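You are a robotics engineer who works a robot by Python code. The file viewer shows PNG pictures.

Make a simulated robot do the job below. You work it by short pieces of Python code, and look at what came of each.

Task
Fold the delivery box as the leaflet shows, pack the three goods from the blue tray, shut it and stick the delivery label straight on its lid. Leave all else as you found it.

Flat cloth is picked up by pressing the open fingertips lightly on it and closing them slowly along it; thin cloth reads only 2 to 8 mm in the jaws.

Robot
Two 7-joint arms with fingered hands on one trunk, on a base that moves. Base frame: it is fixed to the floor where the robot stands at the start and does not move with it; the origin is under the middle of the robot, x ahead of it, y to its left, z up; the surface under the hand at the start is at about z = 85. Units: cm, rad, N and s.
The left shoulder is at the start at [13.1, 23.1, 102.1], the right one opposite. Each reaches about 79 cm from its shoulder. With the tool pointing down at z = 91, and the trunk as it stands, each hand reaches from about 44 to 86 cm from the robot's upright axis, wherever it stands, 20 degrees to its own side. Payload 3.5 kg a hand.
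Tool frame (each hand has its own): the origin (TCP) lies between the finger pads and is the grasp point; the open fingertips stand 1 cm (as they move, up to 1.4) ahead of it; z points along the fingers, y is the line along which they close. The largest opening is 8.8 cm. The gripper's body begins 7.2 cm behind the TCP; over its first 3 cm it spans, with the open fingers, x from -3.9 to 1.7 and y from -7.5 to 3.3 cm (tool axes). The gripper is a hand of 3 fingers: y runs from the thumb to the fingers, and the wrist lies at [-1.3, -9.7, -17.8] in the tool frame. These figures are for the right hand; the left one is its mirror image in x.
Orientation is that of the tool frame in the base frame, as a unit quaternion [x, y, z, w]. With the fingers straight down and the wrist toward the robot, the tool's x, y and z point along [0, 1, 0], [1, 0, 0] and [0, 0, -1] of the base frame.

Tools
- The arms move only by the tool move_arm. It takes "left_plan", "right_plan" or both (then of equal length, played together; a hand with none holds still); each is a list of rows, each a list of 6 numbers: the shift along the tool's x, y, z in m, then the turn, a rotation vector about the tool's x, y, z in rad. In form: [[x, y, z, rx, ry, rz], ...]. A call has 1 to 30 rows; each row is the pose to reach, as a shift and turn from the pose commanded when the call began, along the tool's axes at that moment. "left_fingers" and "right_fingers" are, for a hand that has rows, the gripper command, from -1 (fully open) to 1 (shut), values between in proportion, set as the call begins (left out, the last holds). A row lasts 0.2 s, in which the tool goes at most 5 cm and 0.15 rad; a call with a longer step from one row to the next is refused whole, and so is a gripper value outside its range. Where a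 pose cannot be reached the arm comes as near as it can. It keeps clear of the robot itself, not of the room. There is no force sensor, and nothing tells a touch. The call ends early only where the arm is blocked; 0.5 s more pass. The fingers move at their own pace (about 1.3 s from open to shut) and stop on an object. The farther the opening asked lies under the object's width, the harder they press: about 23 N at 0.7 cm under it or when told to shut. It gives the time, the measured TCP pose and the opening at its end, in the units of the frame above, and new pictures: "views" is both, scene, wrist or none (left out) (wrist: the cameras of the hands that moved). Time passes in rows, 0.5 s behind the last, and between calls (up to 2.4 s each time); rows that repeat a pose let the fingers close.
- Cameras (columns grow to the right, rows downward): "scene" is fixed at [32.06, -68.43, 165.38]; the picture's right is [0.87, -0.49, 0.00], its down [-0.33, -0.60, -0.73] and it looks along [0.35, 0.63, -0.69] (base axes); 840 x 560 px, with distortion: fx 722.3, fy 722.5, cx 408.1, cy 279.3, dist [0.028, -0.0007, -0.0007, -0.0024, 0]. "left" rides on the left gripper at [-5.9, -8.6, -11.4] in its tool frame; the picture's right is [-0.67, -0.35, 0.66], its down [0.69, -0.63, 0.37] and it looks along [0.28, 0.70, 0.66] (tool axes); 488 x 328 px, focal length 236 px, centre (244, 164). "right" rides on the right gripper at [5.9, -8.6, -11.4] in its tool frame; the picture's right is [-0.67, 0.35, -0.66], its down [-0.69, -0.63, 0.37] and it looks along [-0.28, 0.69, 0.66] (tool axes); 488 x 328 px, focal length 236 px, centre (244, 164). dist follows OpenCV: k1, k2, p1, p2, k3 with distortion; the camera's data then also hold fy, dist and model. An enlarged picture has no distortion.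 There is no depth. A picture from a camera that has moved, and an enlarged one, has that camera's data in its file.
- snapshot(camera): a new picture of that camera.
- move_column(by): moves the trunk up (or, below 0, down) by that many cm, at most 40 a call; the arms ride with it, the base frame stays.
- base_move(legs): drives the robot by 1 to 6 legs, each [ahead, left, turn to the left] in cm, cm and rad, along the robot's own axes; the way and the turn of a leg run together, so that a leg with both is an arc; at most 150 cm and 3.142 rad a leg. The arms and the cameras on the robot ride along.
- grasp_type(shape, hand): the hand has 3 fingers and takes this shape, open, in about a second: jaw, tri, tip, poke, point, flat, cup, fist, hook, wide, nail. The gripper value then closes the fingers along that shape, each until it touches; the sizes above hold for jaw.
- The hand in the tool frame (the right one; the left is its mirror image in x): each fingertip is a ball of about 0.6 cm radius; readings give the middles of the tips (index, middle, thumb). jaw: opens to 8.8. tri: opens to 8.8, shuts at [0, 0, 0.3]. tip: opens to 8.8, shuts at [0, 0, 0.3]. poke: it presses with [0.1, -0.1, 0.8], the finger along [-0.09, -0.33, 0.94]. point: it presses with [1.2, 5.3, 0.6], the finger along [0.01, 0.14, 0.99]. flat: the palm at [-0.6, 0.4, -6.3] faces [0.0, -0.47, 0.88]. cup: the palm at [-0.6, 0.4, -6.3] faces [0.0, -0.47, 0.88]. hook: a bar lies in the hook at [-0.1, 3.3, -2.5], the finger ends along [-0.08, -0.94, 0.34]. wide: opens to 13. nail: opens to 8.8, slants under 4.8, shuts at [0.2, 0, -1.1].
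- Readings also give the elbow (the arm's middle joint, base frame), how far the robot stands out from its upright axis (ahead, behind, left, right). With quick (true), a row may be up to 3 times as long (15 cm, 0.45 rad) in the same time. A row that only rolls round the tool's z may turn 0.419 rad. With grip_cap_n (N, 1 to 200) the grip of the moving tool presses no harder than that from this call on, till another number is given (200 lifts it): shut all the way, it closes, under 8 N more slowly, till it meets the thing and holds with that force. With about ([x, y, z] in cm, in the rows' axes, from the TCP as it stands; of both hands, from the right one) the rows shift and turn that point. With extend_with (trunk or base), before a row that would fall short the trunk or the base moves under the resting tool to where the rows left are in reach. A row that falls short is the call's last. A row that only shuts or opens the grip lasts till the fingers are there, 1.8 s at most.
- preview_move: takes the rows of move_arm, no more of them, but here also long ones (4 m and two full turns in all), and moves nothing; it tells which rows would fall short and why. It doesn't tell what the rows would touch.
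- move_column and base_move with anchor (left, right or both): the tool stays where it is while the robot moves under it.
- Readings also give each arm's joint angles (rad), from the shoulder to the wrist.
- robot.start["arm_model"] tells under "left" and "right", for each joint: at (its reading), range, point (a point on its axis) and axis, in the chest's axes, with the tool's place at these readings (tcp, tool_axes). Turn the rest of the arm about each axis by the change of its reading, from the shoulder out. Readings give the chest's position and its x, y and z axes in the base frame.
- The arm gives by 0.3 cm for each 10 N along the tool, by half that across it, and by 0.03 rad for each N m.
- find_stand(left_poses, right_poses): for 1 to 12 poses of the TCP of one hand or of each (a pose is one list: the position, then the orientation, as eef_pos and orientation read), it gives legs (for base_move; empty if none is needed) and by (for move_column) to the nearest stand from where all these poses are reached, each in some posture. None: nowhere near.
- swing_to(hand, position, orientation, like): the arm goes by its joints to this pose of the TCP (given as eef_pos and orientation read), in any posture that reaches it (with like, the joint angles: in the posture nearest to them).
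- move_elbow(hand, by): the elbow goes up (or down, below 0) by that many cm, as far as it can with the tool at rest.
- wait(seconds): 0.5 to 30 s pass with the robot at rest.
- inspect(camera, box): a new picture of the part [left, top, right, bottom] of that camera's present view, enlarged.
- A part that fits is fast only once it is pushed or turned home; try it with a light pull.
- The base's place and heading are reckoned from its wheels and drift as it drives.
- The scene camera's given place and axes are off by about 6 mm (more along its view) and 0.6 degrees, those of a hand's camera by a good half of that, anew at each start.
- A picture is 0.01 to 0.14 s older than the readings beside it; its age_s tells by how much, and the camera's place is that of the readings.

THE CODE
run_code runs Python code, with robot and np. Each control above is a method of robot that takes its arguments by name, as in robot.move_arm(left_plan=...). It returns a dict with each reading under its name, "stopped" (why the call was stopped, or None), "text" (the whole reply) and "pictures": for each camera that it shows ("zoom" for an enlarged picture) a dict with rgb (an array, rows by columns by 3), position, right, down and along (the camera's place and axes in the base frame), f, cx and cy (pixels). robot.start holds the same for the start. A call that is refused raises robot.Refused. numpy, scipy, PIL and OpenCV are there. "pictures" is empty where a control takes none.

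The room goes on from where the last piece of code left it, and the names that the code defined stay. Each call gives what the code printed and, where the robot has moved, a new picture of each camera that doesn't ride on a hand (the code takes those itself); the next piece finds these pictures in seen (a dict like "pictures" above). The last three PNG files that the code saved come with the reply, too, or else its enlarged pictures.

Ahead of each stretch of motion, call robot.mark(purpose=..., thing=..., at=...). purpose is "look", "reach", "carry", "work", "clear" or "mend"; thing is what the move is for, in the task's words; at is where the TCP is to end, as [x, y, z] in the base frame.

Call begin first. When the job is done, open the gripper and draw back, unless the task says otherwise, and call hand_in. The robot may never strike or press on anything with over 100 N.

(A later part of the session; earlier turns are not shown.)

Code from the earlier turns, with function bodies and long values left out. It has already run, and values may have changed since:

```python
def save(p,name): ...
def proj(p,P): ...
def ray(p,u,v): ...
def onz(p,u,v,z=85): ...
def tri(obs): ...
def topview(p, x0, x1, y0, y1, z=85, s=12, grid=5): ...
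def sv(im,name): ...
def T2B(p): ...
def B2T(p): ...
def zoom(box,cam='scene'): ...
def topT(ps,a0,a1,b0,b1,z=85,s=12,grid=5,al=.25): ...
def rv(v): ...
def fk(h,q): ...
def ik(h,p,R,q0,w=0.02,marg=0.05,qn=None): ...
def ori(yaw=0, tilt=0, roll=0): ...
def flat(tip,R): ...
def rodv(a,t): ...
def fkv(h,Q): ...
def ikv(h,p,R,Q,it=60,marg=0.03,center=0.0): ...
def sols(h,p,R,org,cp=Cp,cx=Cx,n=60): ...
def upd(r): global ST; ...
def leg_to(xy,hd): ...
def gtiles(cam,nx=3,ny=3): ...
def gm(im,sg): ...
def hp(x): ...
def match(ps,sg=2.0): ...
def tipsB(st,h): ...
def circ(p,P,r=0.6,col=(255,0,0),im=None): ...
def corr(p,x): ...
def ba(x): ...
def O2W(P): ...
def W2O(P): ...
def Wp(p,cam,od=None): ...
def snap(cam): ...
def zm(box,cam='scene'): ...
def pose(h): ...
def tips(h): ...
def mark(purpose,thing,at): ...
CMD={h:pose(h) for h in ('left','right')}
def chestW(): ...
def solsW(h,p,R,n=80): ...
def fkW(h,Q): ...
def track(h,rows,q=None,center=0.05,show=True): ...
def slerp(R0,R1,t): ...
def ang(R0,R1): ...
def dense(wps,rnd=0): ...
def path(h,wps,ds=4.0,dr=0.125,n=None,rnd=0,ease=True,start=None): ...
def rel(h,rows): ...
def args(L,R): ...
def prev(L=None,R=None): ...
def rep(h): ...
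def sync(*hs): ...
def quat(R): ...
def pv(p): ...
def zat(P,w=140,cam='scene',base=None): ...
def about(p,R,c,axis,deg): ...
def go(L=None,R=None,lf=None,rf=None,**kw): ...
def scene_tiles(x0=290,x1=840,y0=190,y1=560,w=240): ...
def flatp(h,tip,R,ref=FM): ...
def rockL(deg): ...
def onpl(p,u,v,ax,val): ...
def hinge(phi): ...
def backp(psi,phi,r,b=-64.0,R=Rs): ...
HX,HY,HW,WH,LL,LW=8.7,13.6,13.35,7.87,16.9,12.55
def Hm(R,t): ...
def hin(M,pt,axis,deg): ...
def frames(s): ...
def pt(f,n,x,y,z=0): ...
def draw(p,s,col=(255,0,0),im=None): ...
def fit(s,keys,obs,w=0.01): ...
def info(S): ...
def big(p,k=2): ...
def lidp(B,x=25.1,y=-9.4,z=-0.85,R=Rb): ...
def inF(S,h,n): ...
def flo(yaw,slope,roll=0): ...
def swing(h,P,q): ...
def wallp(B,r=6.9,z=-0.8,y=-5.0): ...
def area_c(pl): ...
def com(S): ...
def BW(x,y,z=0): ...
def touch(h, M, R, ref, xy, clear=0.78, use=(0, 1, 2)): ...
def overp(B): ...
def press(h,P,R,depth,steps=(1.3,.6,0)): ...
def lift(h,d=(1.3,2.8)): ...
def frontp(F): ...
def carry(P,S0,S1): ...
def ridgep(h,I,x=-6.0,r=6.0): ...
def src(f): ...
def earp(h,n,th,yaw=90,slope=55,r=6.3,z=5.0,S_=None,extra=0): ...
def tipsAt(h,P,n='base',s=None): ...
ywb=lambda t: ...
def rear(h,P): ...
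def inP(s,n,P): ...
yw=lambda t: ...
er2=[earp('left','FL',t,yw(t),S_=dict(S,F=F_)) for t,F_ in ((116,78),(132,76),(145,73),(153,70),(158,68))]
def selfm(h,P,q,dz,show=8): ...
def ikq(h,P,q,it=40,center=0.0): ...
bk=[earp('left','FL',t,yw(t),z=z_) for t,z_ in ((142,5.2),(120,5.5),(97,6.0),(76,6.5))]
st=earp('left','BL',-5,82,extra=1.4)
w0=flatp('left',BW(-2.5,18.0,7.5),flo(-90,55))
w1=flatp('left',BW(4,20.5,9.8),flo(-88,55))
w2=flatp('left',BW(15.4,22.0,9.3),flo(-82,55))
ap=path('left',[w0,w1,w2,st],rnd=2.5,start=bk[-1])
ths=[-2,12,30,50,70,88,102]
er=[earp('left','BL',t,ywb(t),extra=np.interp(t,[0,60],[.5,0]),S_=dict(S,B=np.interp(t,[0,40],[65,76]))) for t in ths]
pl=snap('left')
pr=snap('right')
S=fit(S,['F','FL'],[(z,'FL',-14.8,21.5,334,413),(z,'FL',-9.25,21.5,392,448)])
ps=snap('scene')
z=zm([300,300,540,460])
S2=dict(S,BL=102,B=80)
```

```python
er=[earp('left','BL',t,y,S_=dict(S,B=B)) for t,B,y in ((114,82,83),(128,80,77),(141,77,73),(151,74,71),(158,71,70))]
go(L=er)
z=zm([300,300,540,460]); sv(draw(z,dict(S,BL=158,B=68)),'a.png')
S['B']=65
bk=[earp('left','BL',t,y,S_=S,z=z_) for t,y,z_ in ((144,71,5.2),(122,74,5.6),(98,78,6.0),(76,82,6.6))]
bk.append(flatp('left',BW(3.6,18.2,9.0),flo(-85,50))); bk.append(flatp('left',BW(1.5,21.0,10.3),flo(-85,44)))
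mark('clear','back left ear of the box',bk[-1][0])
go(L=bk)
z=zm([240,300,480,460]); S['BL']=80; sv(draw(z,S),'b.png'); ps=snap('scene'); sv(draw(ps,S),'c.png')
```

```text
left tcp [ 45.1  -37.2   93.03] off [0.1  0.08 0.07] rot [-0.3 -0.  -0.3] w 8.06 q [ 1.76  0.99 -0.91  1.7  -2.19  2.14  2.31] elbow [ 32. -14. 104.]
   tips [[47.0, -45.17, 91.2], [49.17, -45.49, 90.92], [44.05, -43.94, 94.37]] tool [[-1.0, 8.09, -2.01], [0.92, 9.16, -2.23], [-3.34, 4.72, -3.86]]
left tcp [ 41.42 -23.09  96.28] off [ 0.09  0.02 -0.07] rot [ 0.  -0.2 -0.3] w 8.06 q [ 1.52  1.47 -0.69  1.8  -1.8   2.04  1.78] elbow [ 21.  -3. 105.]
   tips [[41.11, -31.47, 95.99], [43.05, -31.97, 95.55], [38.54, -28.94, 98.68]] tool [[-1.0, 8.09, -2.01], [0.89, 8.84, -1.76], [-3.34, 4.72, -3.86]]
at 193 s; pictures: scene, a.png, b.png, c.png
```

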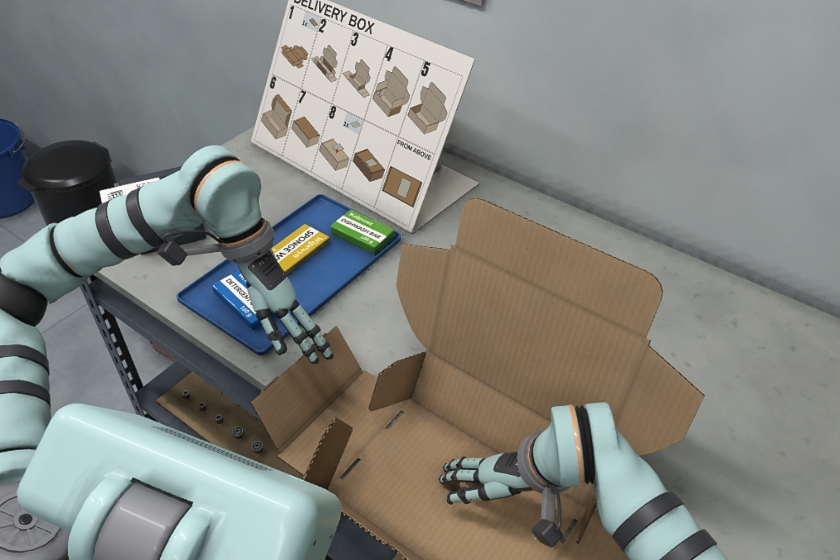

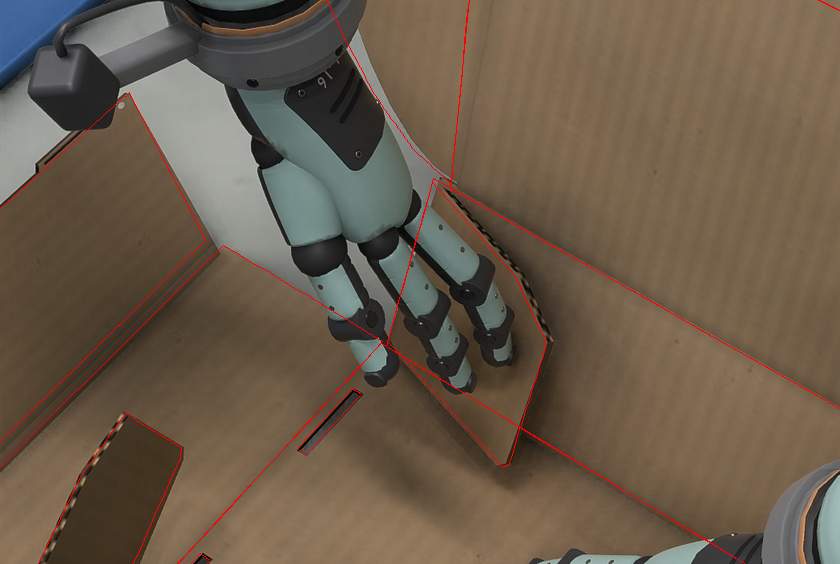

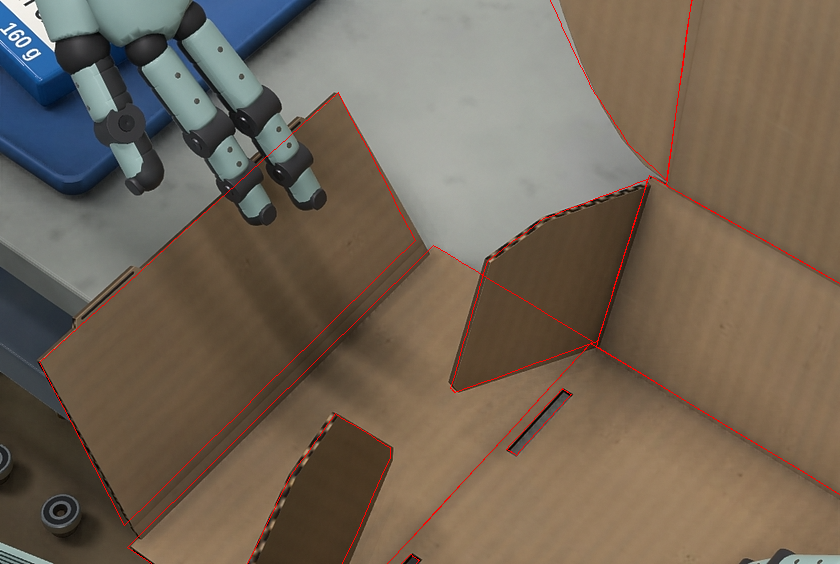

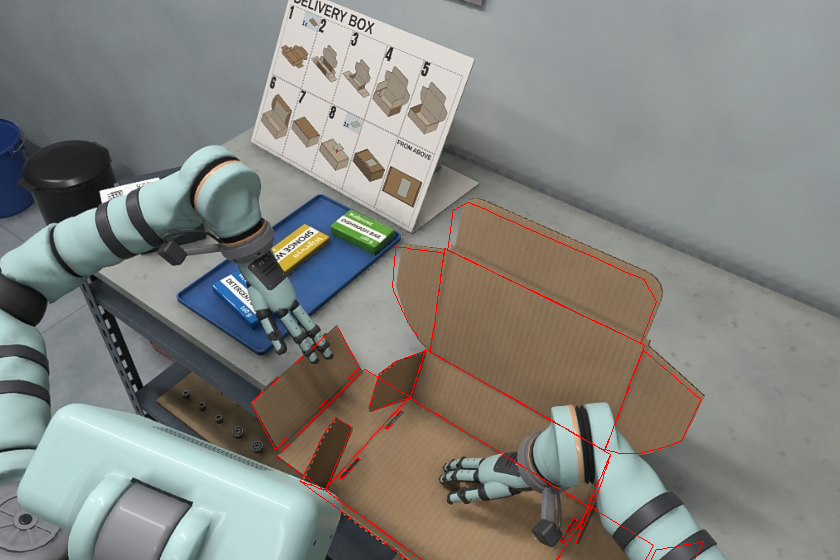

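```python
S['D']=15.3
def sidep(h,A,r=6.7,x=-6.0,extra=0):
    n,g=('R',-1) if h=='right' else ('L',1)
    sl=np.interp(A,[0,30,90,110],[8,12,20,24]); yw=np.interp(A,[0,60,100],[78,84,88])
    xx=np.interp(A,[0,22,75],[x,x,-1.0])
    return touch(h,frames(dict(S,**{'S'+n:A}))['S'+n],flo(-g*yw+S['yaw'],sl),1,(xx,g*(HY+r)),use=(1,),clear=0.78+extra)
st=sidep('left',-13)
w1=flatp('left',BW(-3.0,27.8,9.8),flo(-82,30)); w2=flatp('left',BW(-6.2,28.5,4.0),flo(-78,14)); w3=flatp('left',BW(-6.2,26.5,-2.3),st[1])
ap=path('left',[w1,w2,w3,st],rnd=2.0)
for P in ap: print(tipsAt('left',P).tolist(), np.round(rear('left',P)['flange'],1))
seq=[-6,1,9,19,30,42,54,66,77,87,95,101]
rows=[sidep('left',A) for A in seq]
track('left',ap+rows,show=3);
mark('reach','left side wall of the box',st[0])
go(L=ap)
z=zm([180,320,420,480]); sv(draw(z,S),'a.png'); sv(draw(snap('left'),S),'b.png')
```

```text
[[-1.6, 23.4, 10.7], [0.3, 22.7, 10.2], [-4.3, 25.9, 13.4]] [ 40.  -18.6 107.8]
[[-3.7, 26.4, 10.4], [-1.7, 25.8, 10.0], [-6.4, 29.1, 12.8]] [ 37.5 -14.4 106.2]
[[-5.5, 28.4, 9.2], [-3.5, 27.8, 8.9], [-8.4, 31.4, 11.2]] [ 35.1 -11.2 103.5]
[[-6.9, 28.7, 6.6], [-4.9, 28.1, 6.4], [-9.9, 31.7, 8.2]] [ 33.2 -10.1  99.3]
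[[-8.1, 28.8, 3.9], [-6.1, 28.2, 3.8], [-11.2, 31.9, 5.1]] [31.5 -9.3 94.9]
[[-8.2, 27.9, 0.6], [-6.2, 27.4, 0.6], [-11.3, 31.1, 1.6]] [31.1 -9.9 90.7]
[[-8.2, 25.9, -2.1], [-6.2, 25.4, -2.1], [-11.3, 29.1, -1.3]] [ 31.1 -11.7  87.3]
[[-8.1, 22.1, -2.3], [-6.1, 21.5, -2.3], [-11.2, 25.2, -1.5]] [ 31.2 -15.5  87.1]
[[-8.0, 20.5, -2.3], [-6.0, 20.0, -2.3], [-11.2, 23.7, -1.5]] [ 31.3 -17.1  87.1]
0 [ 1.4   1.57 -0.63  1.82 -1.66  1.93  1.77] err 0.00 elbow [ 18.  -1. 105.] wrist [ 41. -16. 115.]
3 [ 0.81  2.12 -0.71  1.96 -0.64  1.22  1.27] err 0.00 elbow [  6.  -1. 114.] wrist [ 33.  -5. 105.]
6 [ 0.78  1.95 -1.    2.04 -0.34  0.91  0.97] err 0.00 elbow [  8.   1. 109.] wrist [31. -5. 92.]
9 [ 0.81  1.89 -0.94  2.17 -0.43  0.72  1.22] err 0.00 elbow [  9.   1. 107.] wrist [ 31. -10.  92.]
12 [ 0.86  1.94 -0.87  2.17 -0.52  0.82  1.34] err 0.00 elbow [  9.   1. 109.] wrist [ 32. -11.  96.]
15 [ 1.02  1.79 -0.74  2.07 -0.9   1.05  1.69] err 0.00 elbow [ 12.   1. 106.] wrist [ 36. -13. 102.]
18 [ 1.25  1.6  -0.78  2.   -1.18  1.24  1.89] err 0.00 elbow [ 17.  -0. 104.] wrist [ 40. -18. 105.]
20 [ 1.34  1.54 -0.81  2.   -1.27  1.29  1.96] err 0.00 elbow [ 18.  -1. 103.] wrist [ 40. -20. 106.]
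left tcp [ 32.98 -25.57  77.98] off [ 0.04  0.15 -0.27] rot [ 0.  -0.2  0.1] w 8.06 q [ 0.79  1.88 -0.94  2.17 -0.41  0.7   1.19] elbow [  9.   1. 107.]
   tips [[33.52, -32.52, 82.65], [35.54, -32.87, 82.68], [30.4, -29.34, 83.22]] tool [[-1.0, 8.09, -2.01], [0.89, 8.84, -1.76], [-3.34, 4.72, -3.86]]
at 195 s; pictures: scene, a.png, b.png
```

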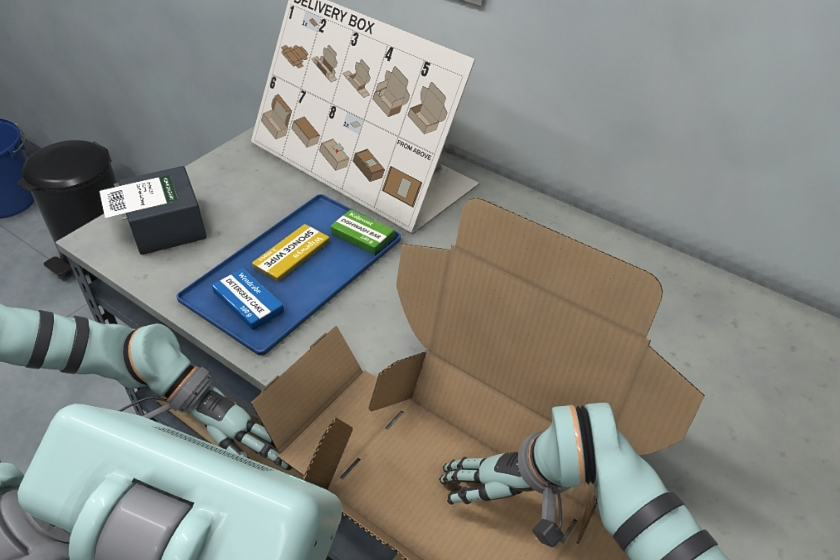

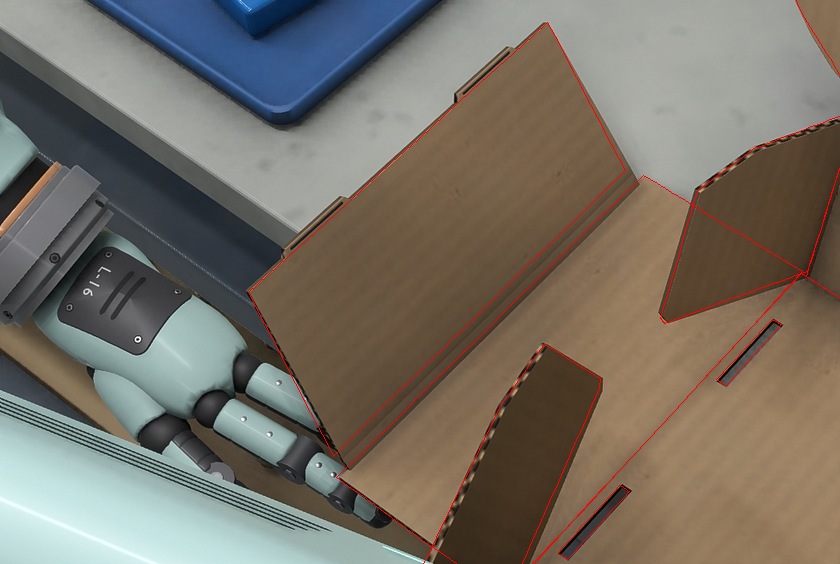

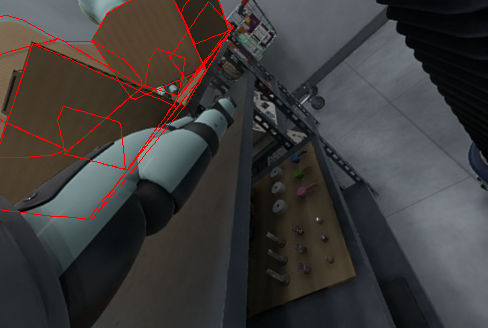

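```python
mark('work','left side wall of the box',rows[-1][0])
go(L=rows[:8])
S2=dict(S,SL=66)
z=zm([230,310,470,480]); sv(draw(z,S2),'a.png'); sv(np.vstack([draw(snap('left'),S2),draw(snap('right'),S2)]),'b.png'); rep('right')
```

```text
left tcp [ 37.92 -27.73  87.45] off [-0.02 -0.02 -0.12] rot [0.4 0.  0.1] w 8.06 q [ 1.11  1.72 -0.74  2.05 -1.03  1.13  1.79] elbow [ 13.   1. 105.]
   tips [[37.74, -35.35, 90.95], [39.7, -35.99, 90.69], [35.02, -31.97, 92.13]] tool [[-1.0, 8.09, -2.01], [0.88, 8.87, -1.59], [-3.34, 4.72, -3.86]]
right tcp [ 43.39 -59.23  85.62] off [-0.03  0.27  0.8 ] rot [ 3.3 -0.3  0.1] w 8.06 q [ 1.68  1.02 -1.09  1.84 -1.79  1.48  2.31] elbow [ 31. -91. 102.]
   tips [[42.4, -51.01, 86.13], [44.21, -50.22, 85.61], [39.96, -53.75, 88.54]] tool [[0.98, 7.99, -2.02], [-0.83, 8.86, -1.64], [3.4, 4.85, -3.9]]
at 197 s; pictures: scene, a.png, b.png
```

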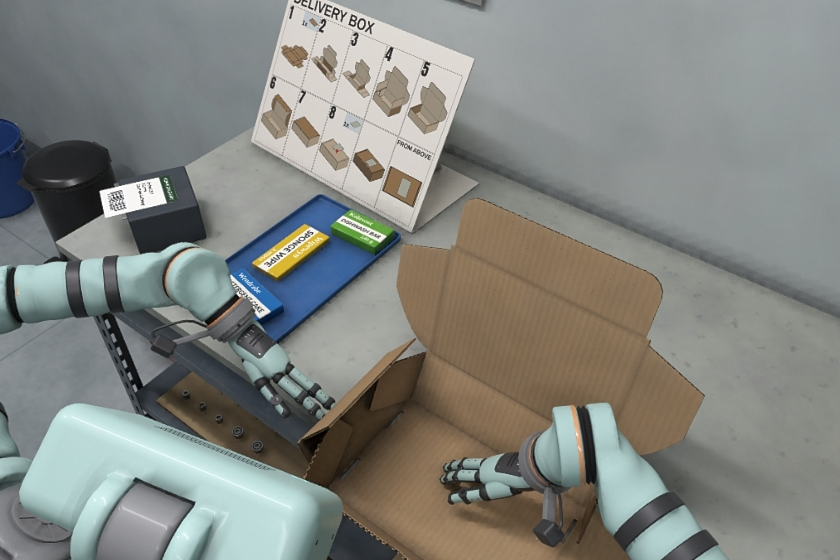

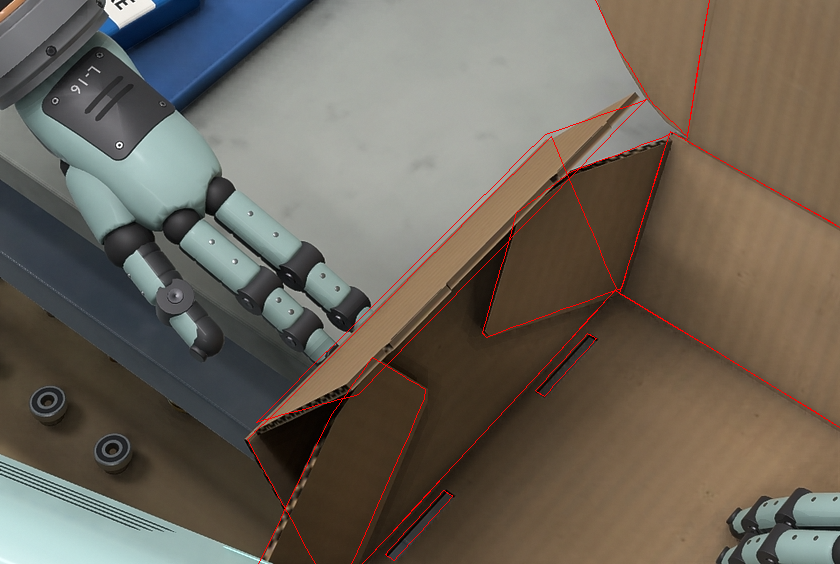

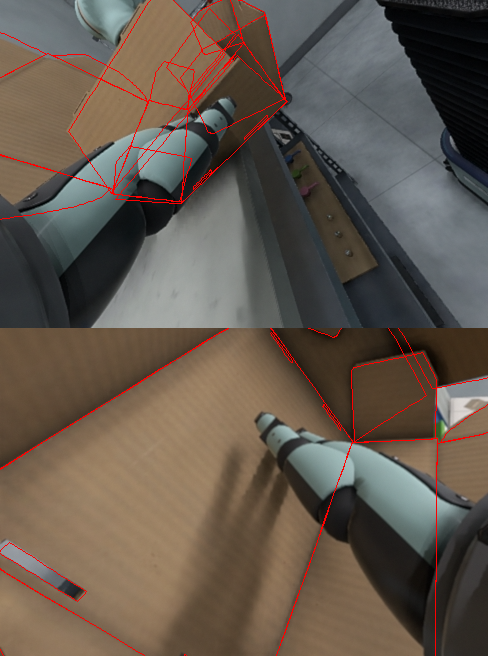

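```python
go(L=rows[8:])
S2=dict(S,SL=101)
z=zm([260,310,500,480]); sv(draw(z,S2),'a.png'); sv(np.vstack([draw(snap('left'),S2),draw(snap('right'),S2)]),'b.png'); rep('right'); save(z,'c.png')
```

```text
left tcp [ 39.4  -31.22  89.38] off [0.08 0.06 0.08] rot [-0.3 -0.3  0.1] w 8.06 q [ 1.33  1.55 -0.82  2.02 -1.26  1.27  1.96] elbow [ 18.  -1. 104.]
   tips [[38.77, -39.08, 92.24], [40.89, -39.83, 91.99], [36.25, -35.65, 93.71]] tool [[-1.0, 8.09, -2.01], [1.08, 8.91, -1.66], [-3.34, 4.72, -3.86]]
right tcp [ 43.37 -59.17  85.66] off [-0.05  0.33  0.84] rot [ 3.3 -0.4  0.1] w 8.06 q [ 1.67  1.02 -1.09  1.84 -1.79  1.48  2.31] elbow [ 31. -91. 102.]
   tips [[42.38, -50.94, 86.16], [44.19, -50.16, 85.64], [39.94, -53.69, 88.57]] tool [[0.98, 7.99, -2.02], [-0.83, 8.86, -1.64], [3.4, 4.85, -3.9]]
at 199 s; pictures: scene, a.png, b.png, c.png
```

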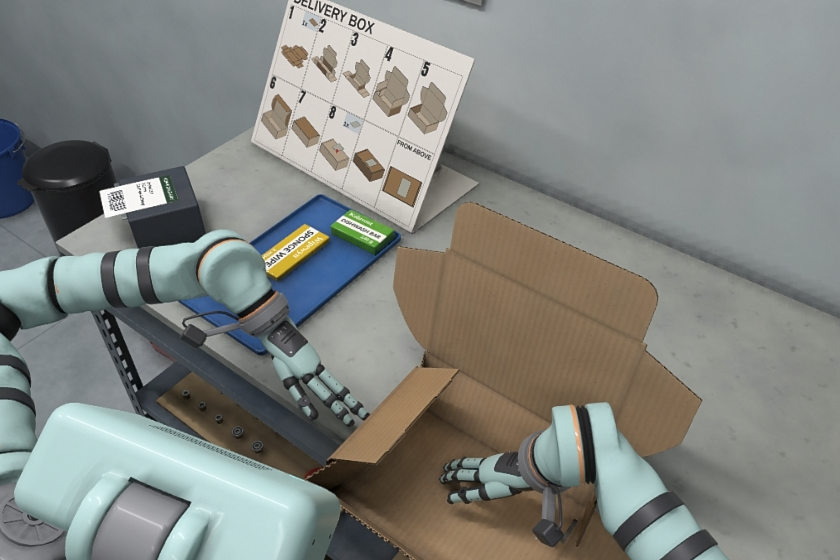

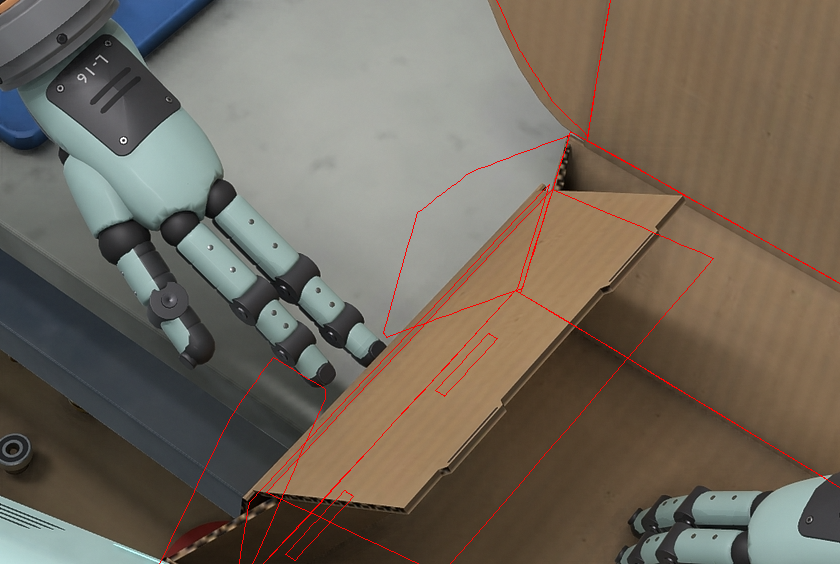

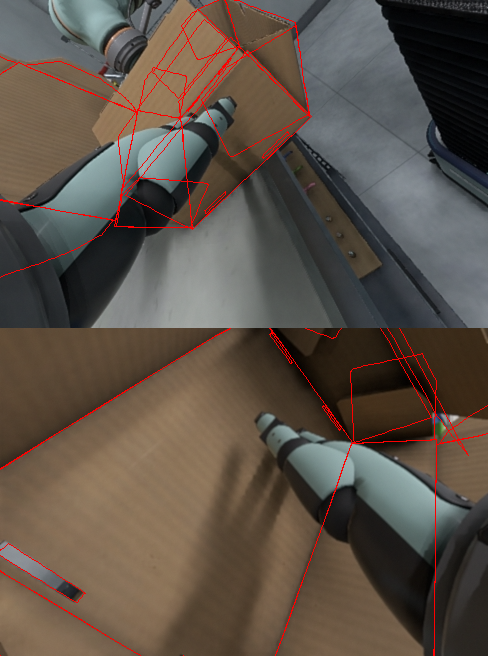

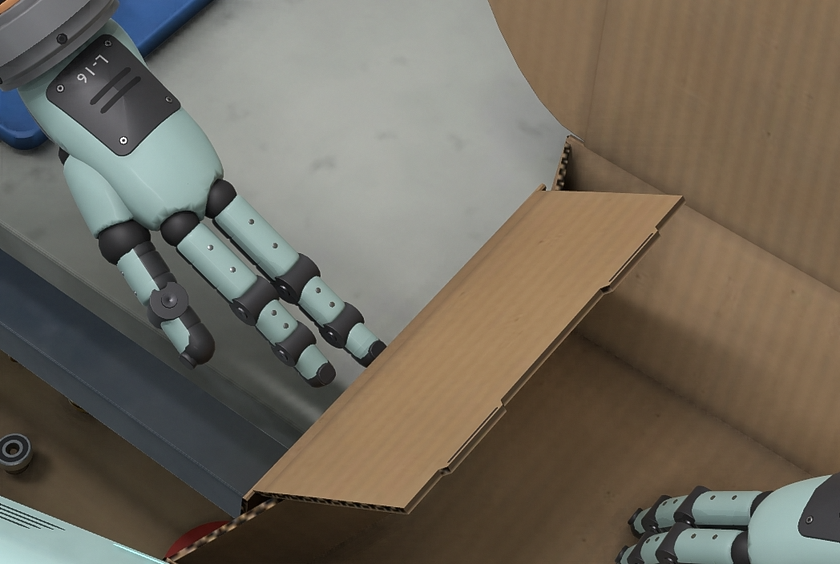

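```python
def secpts(A,I,rf=6.0,rt=5.5,cl=0.78):
    c=lambda a:np.array([np.cos(np.radians(a)),np.sin(np.radians(a))])
    r2=8.05*c(A)+0.65*c(A+I/2)
    return r2+rf*c(A+I)+cl*c(A+I-90), rt*c(A)+cl*c(A-90)
def jawp(h,u,z,tilt,x=0.0,yaw=90):
    g=1 if h=='left' else -1
    return BW(x,g*(HY+u),z), ori(-g*yaw+S['yaw'],tilt)
def jawf(h,F,tilt,w,x=0.0):
    # pose with the finger tips' middle at section point F, for opening w
    t=np.radians(tilt); yv=np.array([-np.cos(t),np.sin(t)]); zv=np.array([-np.sin(t),-np.cos(t)])
    c=np.array(F)-yv*(w/2+0.58)-zv*0.28
    return jawp(h,c[0],c[1],tilt,x), c-yv*(w/2+0.6)+zv*0.2
bk=[sidep('left',A) for A in (94,80,64,50)]
pre=jawp('left',9.5,10.0,40)
mid=(bk[-1][0]+[0,3.0,0.3],bk[-1][1])
ap=path('left',[mid,pre],start=bk[-1],rnd=2)
for P in bk+ap: print(tipsAt('left',P).tolist())
tr=[]
for A,I,t,w in ((54,64,42,8.8),(60,85,42,8.8),(66,114,33,6.0),(76,140,16,4.6),(90,180,0,1.0)):
    F_,T_=secpts(A,I); P,th=jawf('left',F_,t,w); tr.append(P); print(A,I,np.round(F_,2),np.round(T_,2),'thumb',np.round(th,2))
track('left',bk+ap+tr,show=2);
```

```text
[[-2.9, 14.8, 6.9], [-1.0, 13.9, 6.7], [-5.5, 18.1, 8.6]]
[[-2.9, 16.3, 6.6], [-1.0, 15.5, 6.5], [-5.6, 19.7, 8.1]]
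[[-4.0, 18.0, 5.8], [-2.0, 17.2, 5.7], [-6.7, 21.3, 7.2]]
[[-5.3, 19.2, 4.7], [-3.4, 18.5, 4.6], [-8.2, 22.5, 6.0]]
[[-5.2, 21.3, 5.1], [-3.3, 20.5, 5.0], [-8.1, 24.6, 6.4]]
[[-4.3, 21.1, 7.9], [-2.3, 20.4, 7.9], [-7.0, 24.6, 8.7]]
[[-3.3, 20.2, 10.6], [-1.4, 19.4, 10.7], [-6.0, 23.8, 11.0]]
[[-2.3, 19.3, 13.2], [-0.4, 18.5, 13.4], [-4.9, 23.1, 13.2]]
[[-1.3, 18.5, 15.7], [0.5, 17.6, 16.0], [-3.8, 22.3, 15.4]]
[[-0.9, 18.2, 16.7], [0.9, 17.3, 17.0], [-3.4, 22.0, 16.2]]
54 64 [ 2.65 12.82] [3.86 3.99] thumb [10.12  6.21]
60 85 [-0.58 11.69] [3.43 4.37] thumb [6.89 5.07]
66 114 [-3.08  8.68] [2.95 4.71] thumb [2.99 4.84]
76 140 [-3.9   5.28] [2.09 5.15] thumb [1.67 3.76]
90 180 [-1.43  2.05] [0.78 5.5 ] thumb [0.75 2.13]
0 [ 1.3   1.57 -0.81  1.99 -1.22  1.26  1.92] err 0.00 elbow [ 17.  -1. 104.] wrist [ 40. -19. 106.]
2 [ 1.11  1.72 -0.77  2.03 -1.    1.12  1.76] err 0.00 elbow [ 13.   1. 105.] wrist [ 38. -14. 103.]
4 [ 0.97  1.85 -0.76  2.03 -0.8   1.07  1.54] err 0.00 elbow [ 10.   1. 107.] wrist [ 36. -11. 101.]
6 [ 1.01  1.74 -0.71  1.9  -0.67  1.19  1.42] err 0.00 elbow [ 12.   1. 105.] wrist [ 39. -10. 102.]
8 [ 1.07  1.59 -0.68  1.79 -0.59  1.26  1.38] err 0.00 elbow [ 15.   0. 102.] wrist [ 42. -11. 103.]
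10 [ 1.1   1.51 -0.68  1.82 -0.55  1.17  1.42] err 0.00 elbow [ 17.  -0. 101.] wrist [ 43. -14. 102.]
12 [ 1.32  1.4  -0.88  1.91 -0.76  0.95  1.72] err 0.00 elbow [ 21.  -3. 101.] wrist [ 43. -22. 102.]
14 [ 1.78  1.29 -1.3   1.94 -1.35  1.14  2.19] err 0.00 elbow [ 26.  -7. 106.] wrist [ 43. -30. 105.]
at 199 s; pictures: none, as the robot has not moved
```

```python
mark('reach','left inner flap of the box',pre[0])
go(L=bk+ap)
z=zm([230,310,470,480]); sv(draw(z,dict(S,SL=54)),'a.png')
r=upd(robot.grasp_type(shape='jaw',hand='left')); rep('left')
S2=dict(S,SL=54)
z=zm([230,310,470,480]); save(z,'c.png'); sv(np.vstack([draw(snap('left'),S2),draw(snap('right'),S2)]),'b.png'); rep('right')
```

```text
left tcp [ 41.43 -30.11  95.22] off [-0.07 -0.19  0.05] rot [-0.  -0.1 -0. ] w 8.06 q [ 1.11  1.6  -0.69  1.79 -0.53  1.25  1.36] elbow [ 16.   0. 102.]
   tips [[40.48, -35.03, 101.96], [42.41, -35.93, 102.2], [38.1, -31.29, 101.21]] tool [[-1.0, 8.09, -2.01], [0.92, 8.95, -1.6], [-3.34, 4.72, -3.86]]
left tcp [ 41.42 -30.11  95.21] off [-0.08 -0.18  0.04] rot [-0.  -0.1 -0. ] w 8.19 q [ 1.11  1.6  -0.69  1.79 -0.53  1.25  1.36] elbow [ 16.   0. 102.]
   tips [[40.96, -34.2, 98.3], [42.37, -34.38, 98.32], [40.45, -27.03, 92.25]] tool [[-0.51, 5.11, 0.26], [0.9, 5.28, 0.37], [-0.94, -4.27, 0.28]]
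right tcp [ 43.4  -59.23  85.61] off [-0.02  0.27  0.79] rot [ 3.3 -0.7  0.3] w 8.06 q [ 1.69  1.03 -1.08  1.85 -1.79  1.48  2.31] elbow [ 31. -91. 102.]
   tips [[42.36, -51.01, 86.12], [44.18, -50.22, 85.61], [39.93, -53.77, 88.52]] tool [[0.98, 7.99, -2.02], [-0.83, 8.86, -1.64], [3.4, 4.85, -3.9]]
at 203 s; pictures: scene, a.png, c.png, b.png
```

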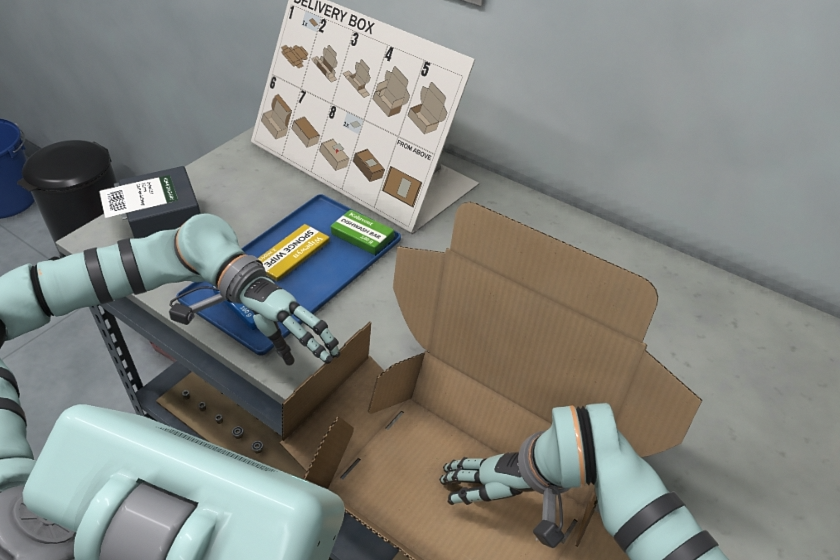

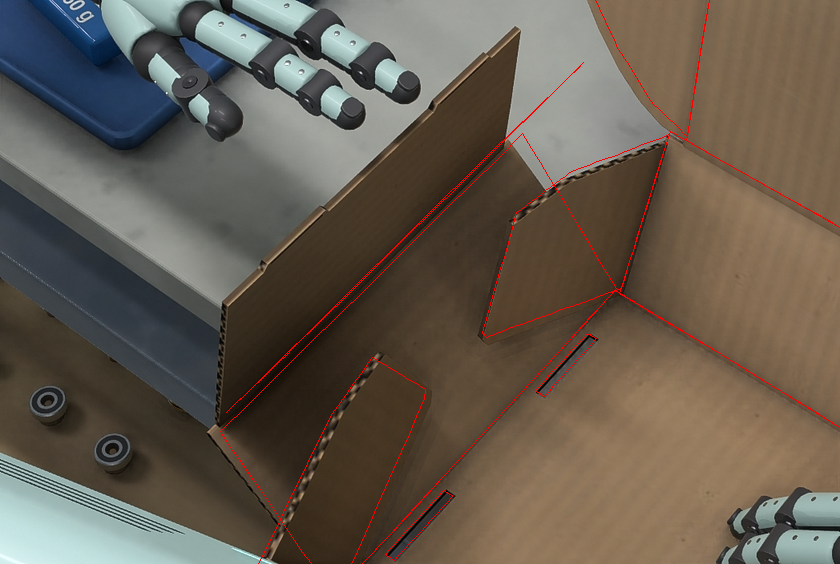

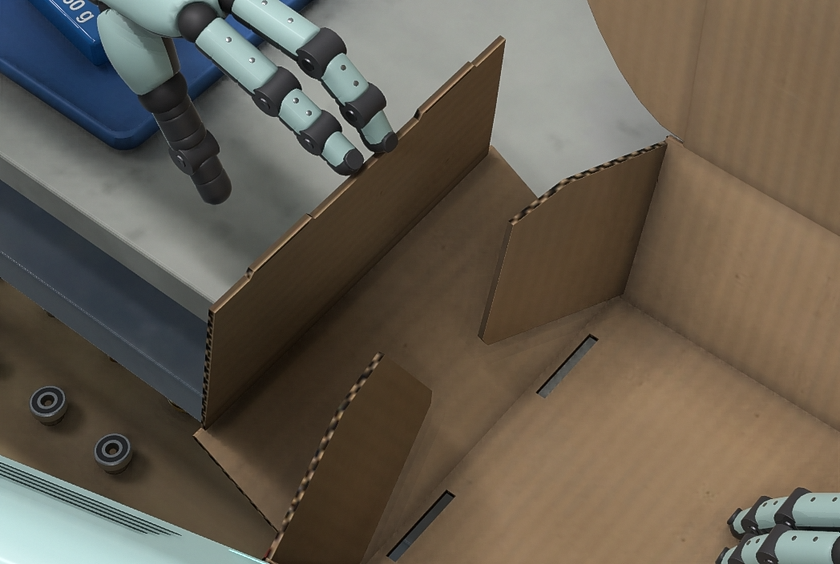

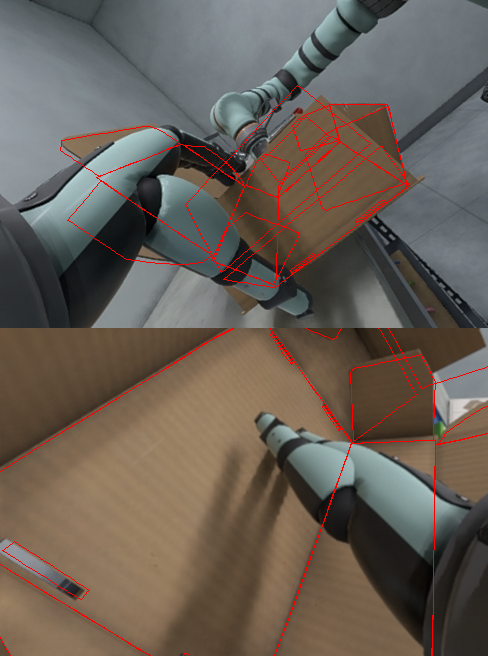

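```python
S['SL']=48; S['IL']=56
S=fit(S,['SL','IL'],[(z,'SL',-8.8,21.65,196,436),(z,'SL',8.8,21.65,494,147),(z,'IL',8.05,30,502,38),(z,'IL',-8.05,30,211,311)])
sv(draw(z,S),'a.png')
print(secpts(S['SL'],S['IL']), inF(S,'left','IL'), inF(S,'left','base'))
```

```text
{'SL': 36.23, 'IL': 67.45} res mm [2.  2.6 1.  0.2]
(array([ 6.055, 11.383]), array([4.897, 2.622])) [[-0.6  30.19 -0.4 ]
 [ 0.81 30.26 -0.21]
 [-1.02 22.61 -5.93]] [[-0.6  18.84 13.13]
 [ 0.81 18.64 13.15]
 [-1.02 26.01  7.08]]
at 203 s; pictures: a.png
```

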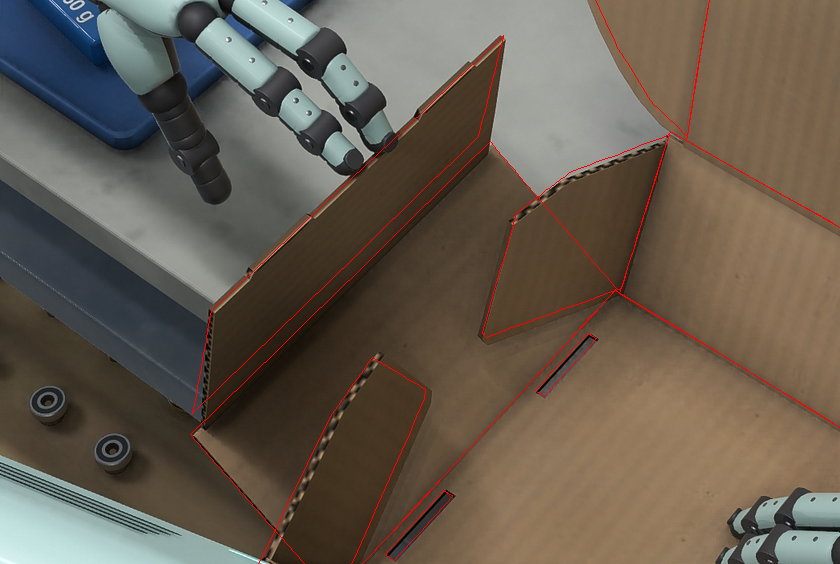

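```python
def frames(s):
    d=np.radians; M=Hm(rv([0,0,d(s['yaw'])])@rv([0,-d(s['pitch']),0])@rv([d(s['roll']),0,0]),[s['a'],s['b'],s['z']]); f={'base':M}
    f['F']=hin(M,[-HX,0,0],[0,1,0],s['F']); f['B']=hin(M,[HX,0,0],[0,-1,0],s['B'])
    f['D']=hin(f['B'],[HX+WH,0,0],[0,-1,0],s['D']); f['T']=hin(f['D'],[HX+WH+LL,0,0],[0,-1,0],s['T'])
    for n,g in (('L',1),('R',-1)):
        for w in 'FB': f[w+n]=hin(f[w],[0,g*HW,0],[g,0,0],s[w+n])
        f['D'+n]=hin(f['D'],[0,g*LW,0],[g,0,0],s['D'+n])
        j=s.get('J'+n,0)
        f['S'+n]=hin(M,[0,g*HY,0],[g,0,0],s['S'+n]); f['G'+n]=hin(f['S'+n],[0,g*21.65,0],[g,0,0],s['I'+n]-j); f['I'+n]=hin(f['G'+n],[0,g*22.3,0],[g,0,0],j)
    return f
S['JL']=0; S['JR']=0
now=fit(S,['SL','IL'],[(z,'SL',-8.8,21.65,196,436),(z,'SL',8.8,21.65,494,147),(z,'IL',8.05,30,502,38),(z,'IL',-8.05,30,211,311),(z,'IL',-8.35,22.3,204,420)])
rest=fit(S,['SL','IL'],[(z,'SL',-8.8,21.65,208,432),(z,'SL',8.8,21.65,510,141),(z,'IL',8.05,30,519,27),(z,'IL',-8.05,30,224,302)])
sv(draw(z,now),'a.png'); print(inF(now,'left','IL'),inF(rest,'left','IL'))
zz=zm([265,405,325,455]); sv(draw(zz,now),'b.png'); save(zz,'c.png')
```

```text
{'SL': 36.16, 'IL': 65.25} res mm [2.  2.6 1.5 0.6 1.7]
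{'SL': 46.49, 'IL': 53.81} res mm [0.7 2.5 1.2 0.6]
[[-0.6  30.11 -0.42]
 [ 0.81 30.18 -0.23]
 [-1.02 22.76 -6.25]] [[-0.6  28.88 -1.  ]
 [ 0.81 28.94 -0.81]
 [-1.02 21.64 -6.98]]
at 203 s; pictures: a.png, b.png, c.png
```

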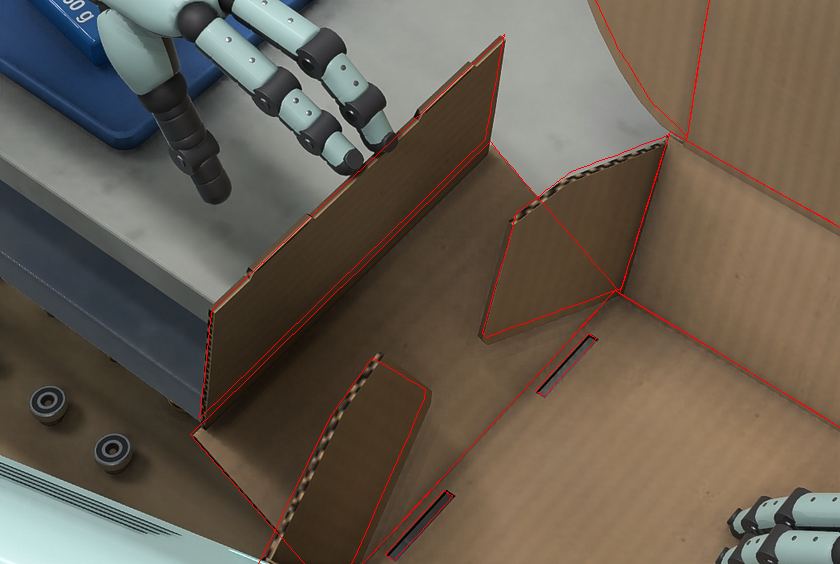

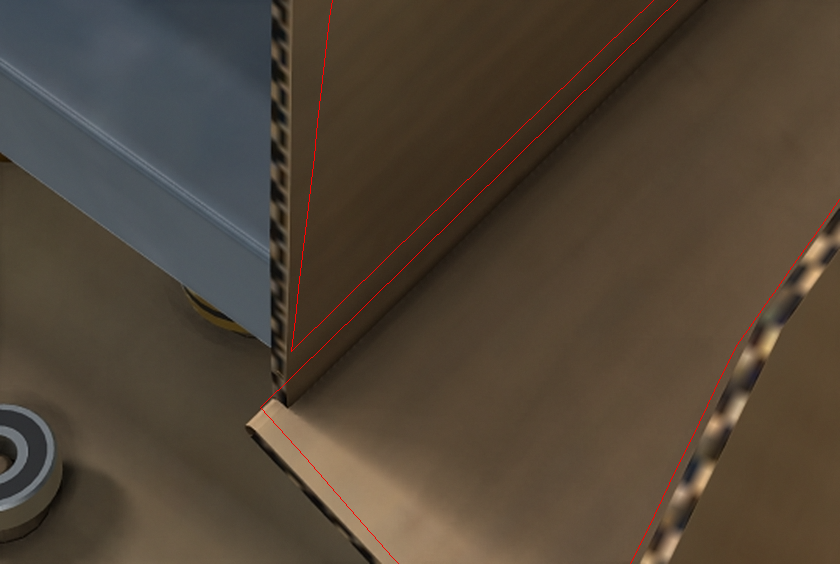

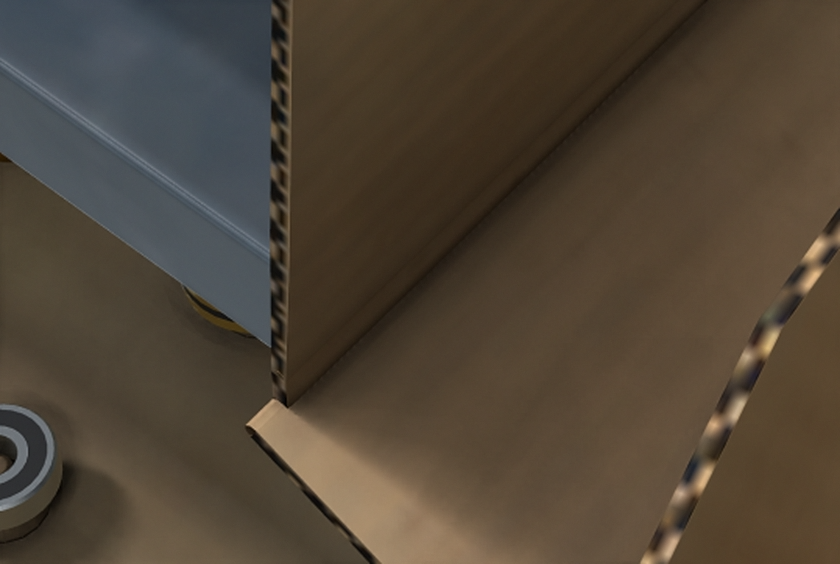

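```python
S.update(SL=46.5,IL=54)
def secpts(A,I,rf=6.5,rt=5.5,cl=0.78):
    c=lambda a:np.array([np.cos(np.radians(a)),np.sin(np.radians(a))])
    return 8.1*c(A)+rf*c(A+I)+cl*c(A+I-90), rt*c(A)+cl*c(A-90)
def jawf(h,F,tilt,w,x=0.0,fy=None):
    t=np.radians(tilt); yv=np.array([-np.cos(t),np.sin(t)]); zv=np.array([-np.sin(t),-np.cos(t)])
    c=np.array(F)-yv*(fy or (w/2+0.7))-zv*0.32
    return jawp(h,c[0],c[1],tilt,x), c-yv*(w/2+0.6)+zv*0.2
p0,R0_=CMD['left']
rr=[(p0+[0,1.2,0.4],R0_),(p0+[0,2.1,-0.2],R0_)]
for A,I,t,cl in ((46,54,41,1.4),(48,56,41,.78),(54,64,41,.78),(60,74,41,.78),(65,84,40,.78),(69,92,39,.78),(73,99,38,.78),(76,104,37,.78)):
    F_,T_=secpts(A,I,cl=cl); P,th=jawf('left',F_,t,8.8); rr.append(P); print(A,I,np.round(F_,2),'thumb',np.round(th,2))
mark('work','left inner flap of the box',rr[-1][0])
go(L=rr,lf=-1)
S2=dict(S,SL=76,IL=104,F=85,B=85,FL=95,BL=95)
z=zm([260,310,500,480]); sv(draw(z,S2),'a.png'); save(z,'c.png'); sv(np.vstack([snap('left')['rgb'],snap('right')['rgb']]),'b.png'); rep('right')
```

```text
46 54 [ 5.88 12.47] thumb [13.58  5.94]
48 56 [ 4.6  12.52] thumb [12.31  5.98]
54 64 [ 2.4  12.66] thumb [10.1   6.12]
60 74 [ 0.1  12.23] thumb [7.8 5.7]
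65 84 [-1.75 11.36] thumb [6.07 4.96]
69 92 [-2.99 10.42] thumb [4.94 4.15]
73 99 [-3.96  9.42] thumb [4.07 3.3 ]
76 104 [-4.54  8.64] thumb [3.6  2.66]
left tcp [ 41.84 -40.15  91.4 ] off [ 0.22 -0.45  0.4 ] rot [-0.8 -0.3  0.1] w 8.81 q [ 1.25  1.39 -0.84  1.93 -0.67  0.91  1.64] elbow [21. -2. 99.]
   tips [[41.31, -44.35, 94.76], [42.79, -44.67, 94.79], [41.81, -36.14, 88.18]] tool [[-0.58, 5.37, -0.08], [0.89, 5.66, 0.11], [0.01, -5.14, 0.08]]
right tcp [ 43.31 -59.36  85.58] off [-0.11  0.14  0.76] rot [ 3.2 -0.6  0.2] w 8.06 q [ 1.69  1.03 -1.08  1.85 -1.79  1.49  2.32] elbow [ 31. -91. 102.]
   tips [[42.3, -51.14, 86.07], [44.16, -50.18, 85.6], [39.86, -53.88, 88.48]] tool [[0.98, 7.99, -2.02], [-0.88, 9.02, -1.71], [3.4, 4.85, -3.9]]
at 205 s; pictures: scene, a.png, c.png, b.png
```

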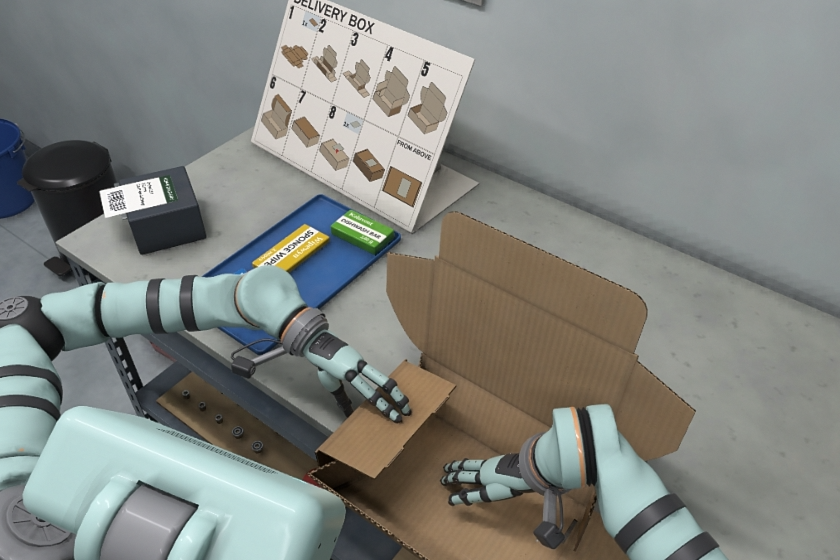

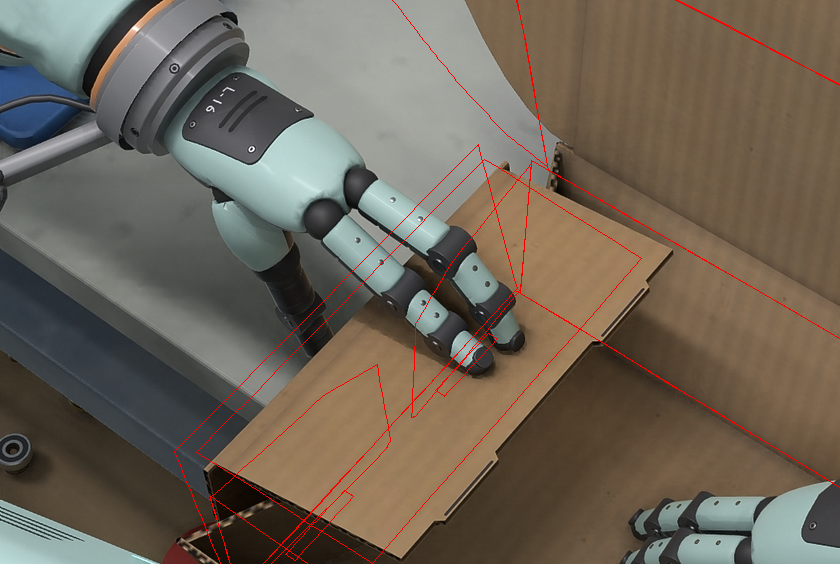

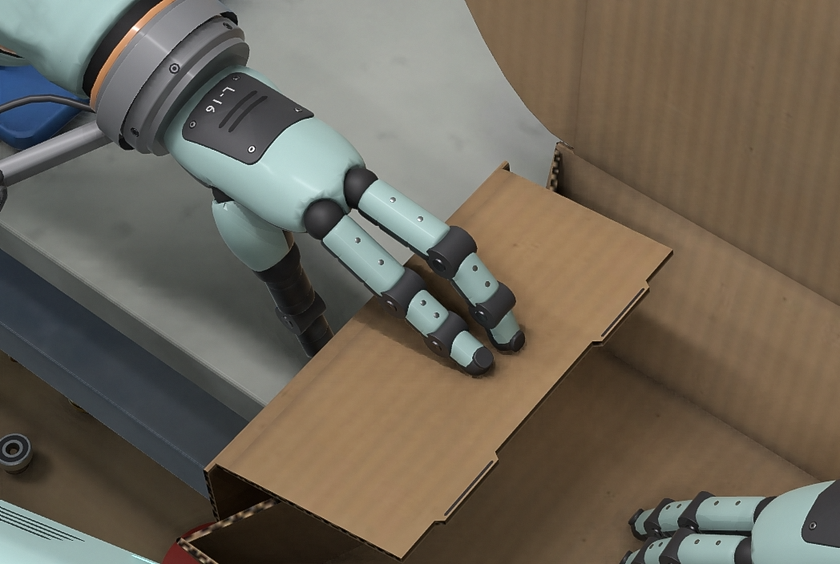

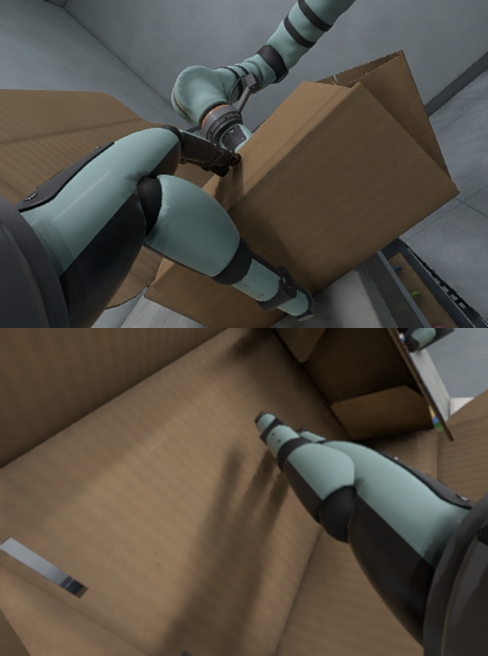

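```python
ps=snap('scene'); pr=snap('right'); pl=snap('left')
zr=zm([270,0,488,146],'right'); 
T0=dict(S,SL=85,IL=90,F=70,B=70,FL=120,BL=120)
obs=[(z,'SL',8.8,21.65,505,163),(z,'SL',-8.8,21.65,206,471),(z,'IL',8.05,30,672,251),(z,'IL',-8.05,30,401,557),(z,'FL',-16.4,13.35,182,544),(z,'BL',16.4,13.35,558,145),(ps,'DL',30.3,19.55,388,254),(ps,'DR',30.3,-19.55,695,409)]
T1=fit(T0,['SL','IL','F','B','D'],obs)
sv(draw(z,T1),'a.png'); sv(np.vstack([draw(zr,T1),zr['rgb']]),'b.png'); sv(big(draw(pl,T1)),'c.png')
```

```text
{'SL': 86.43, 'IL': 84.03, 'F': 71.23, 'B': 71.69, 'D': 15.03} res mm [2.3 0.7 0.9 0.8 2.3 1.1 2.8 0.8]
at 205 s; pictures: a.png, b.png, c.png
```

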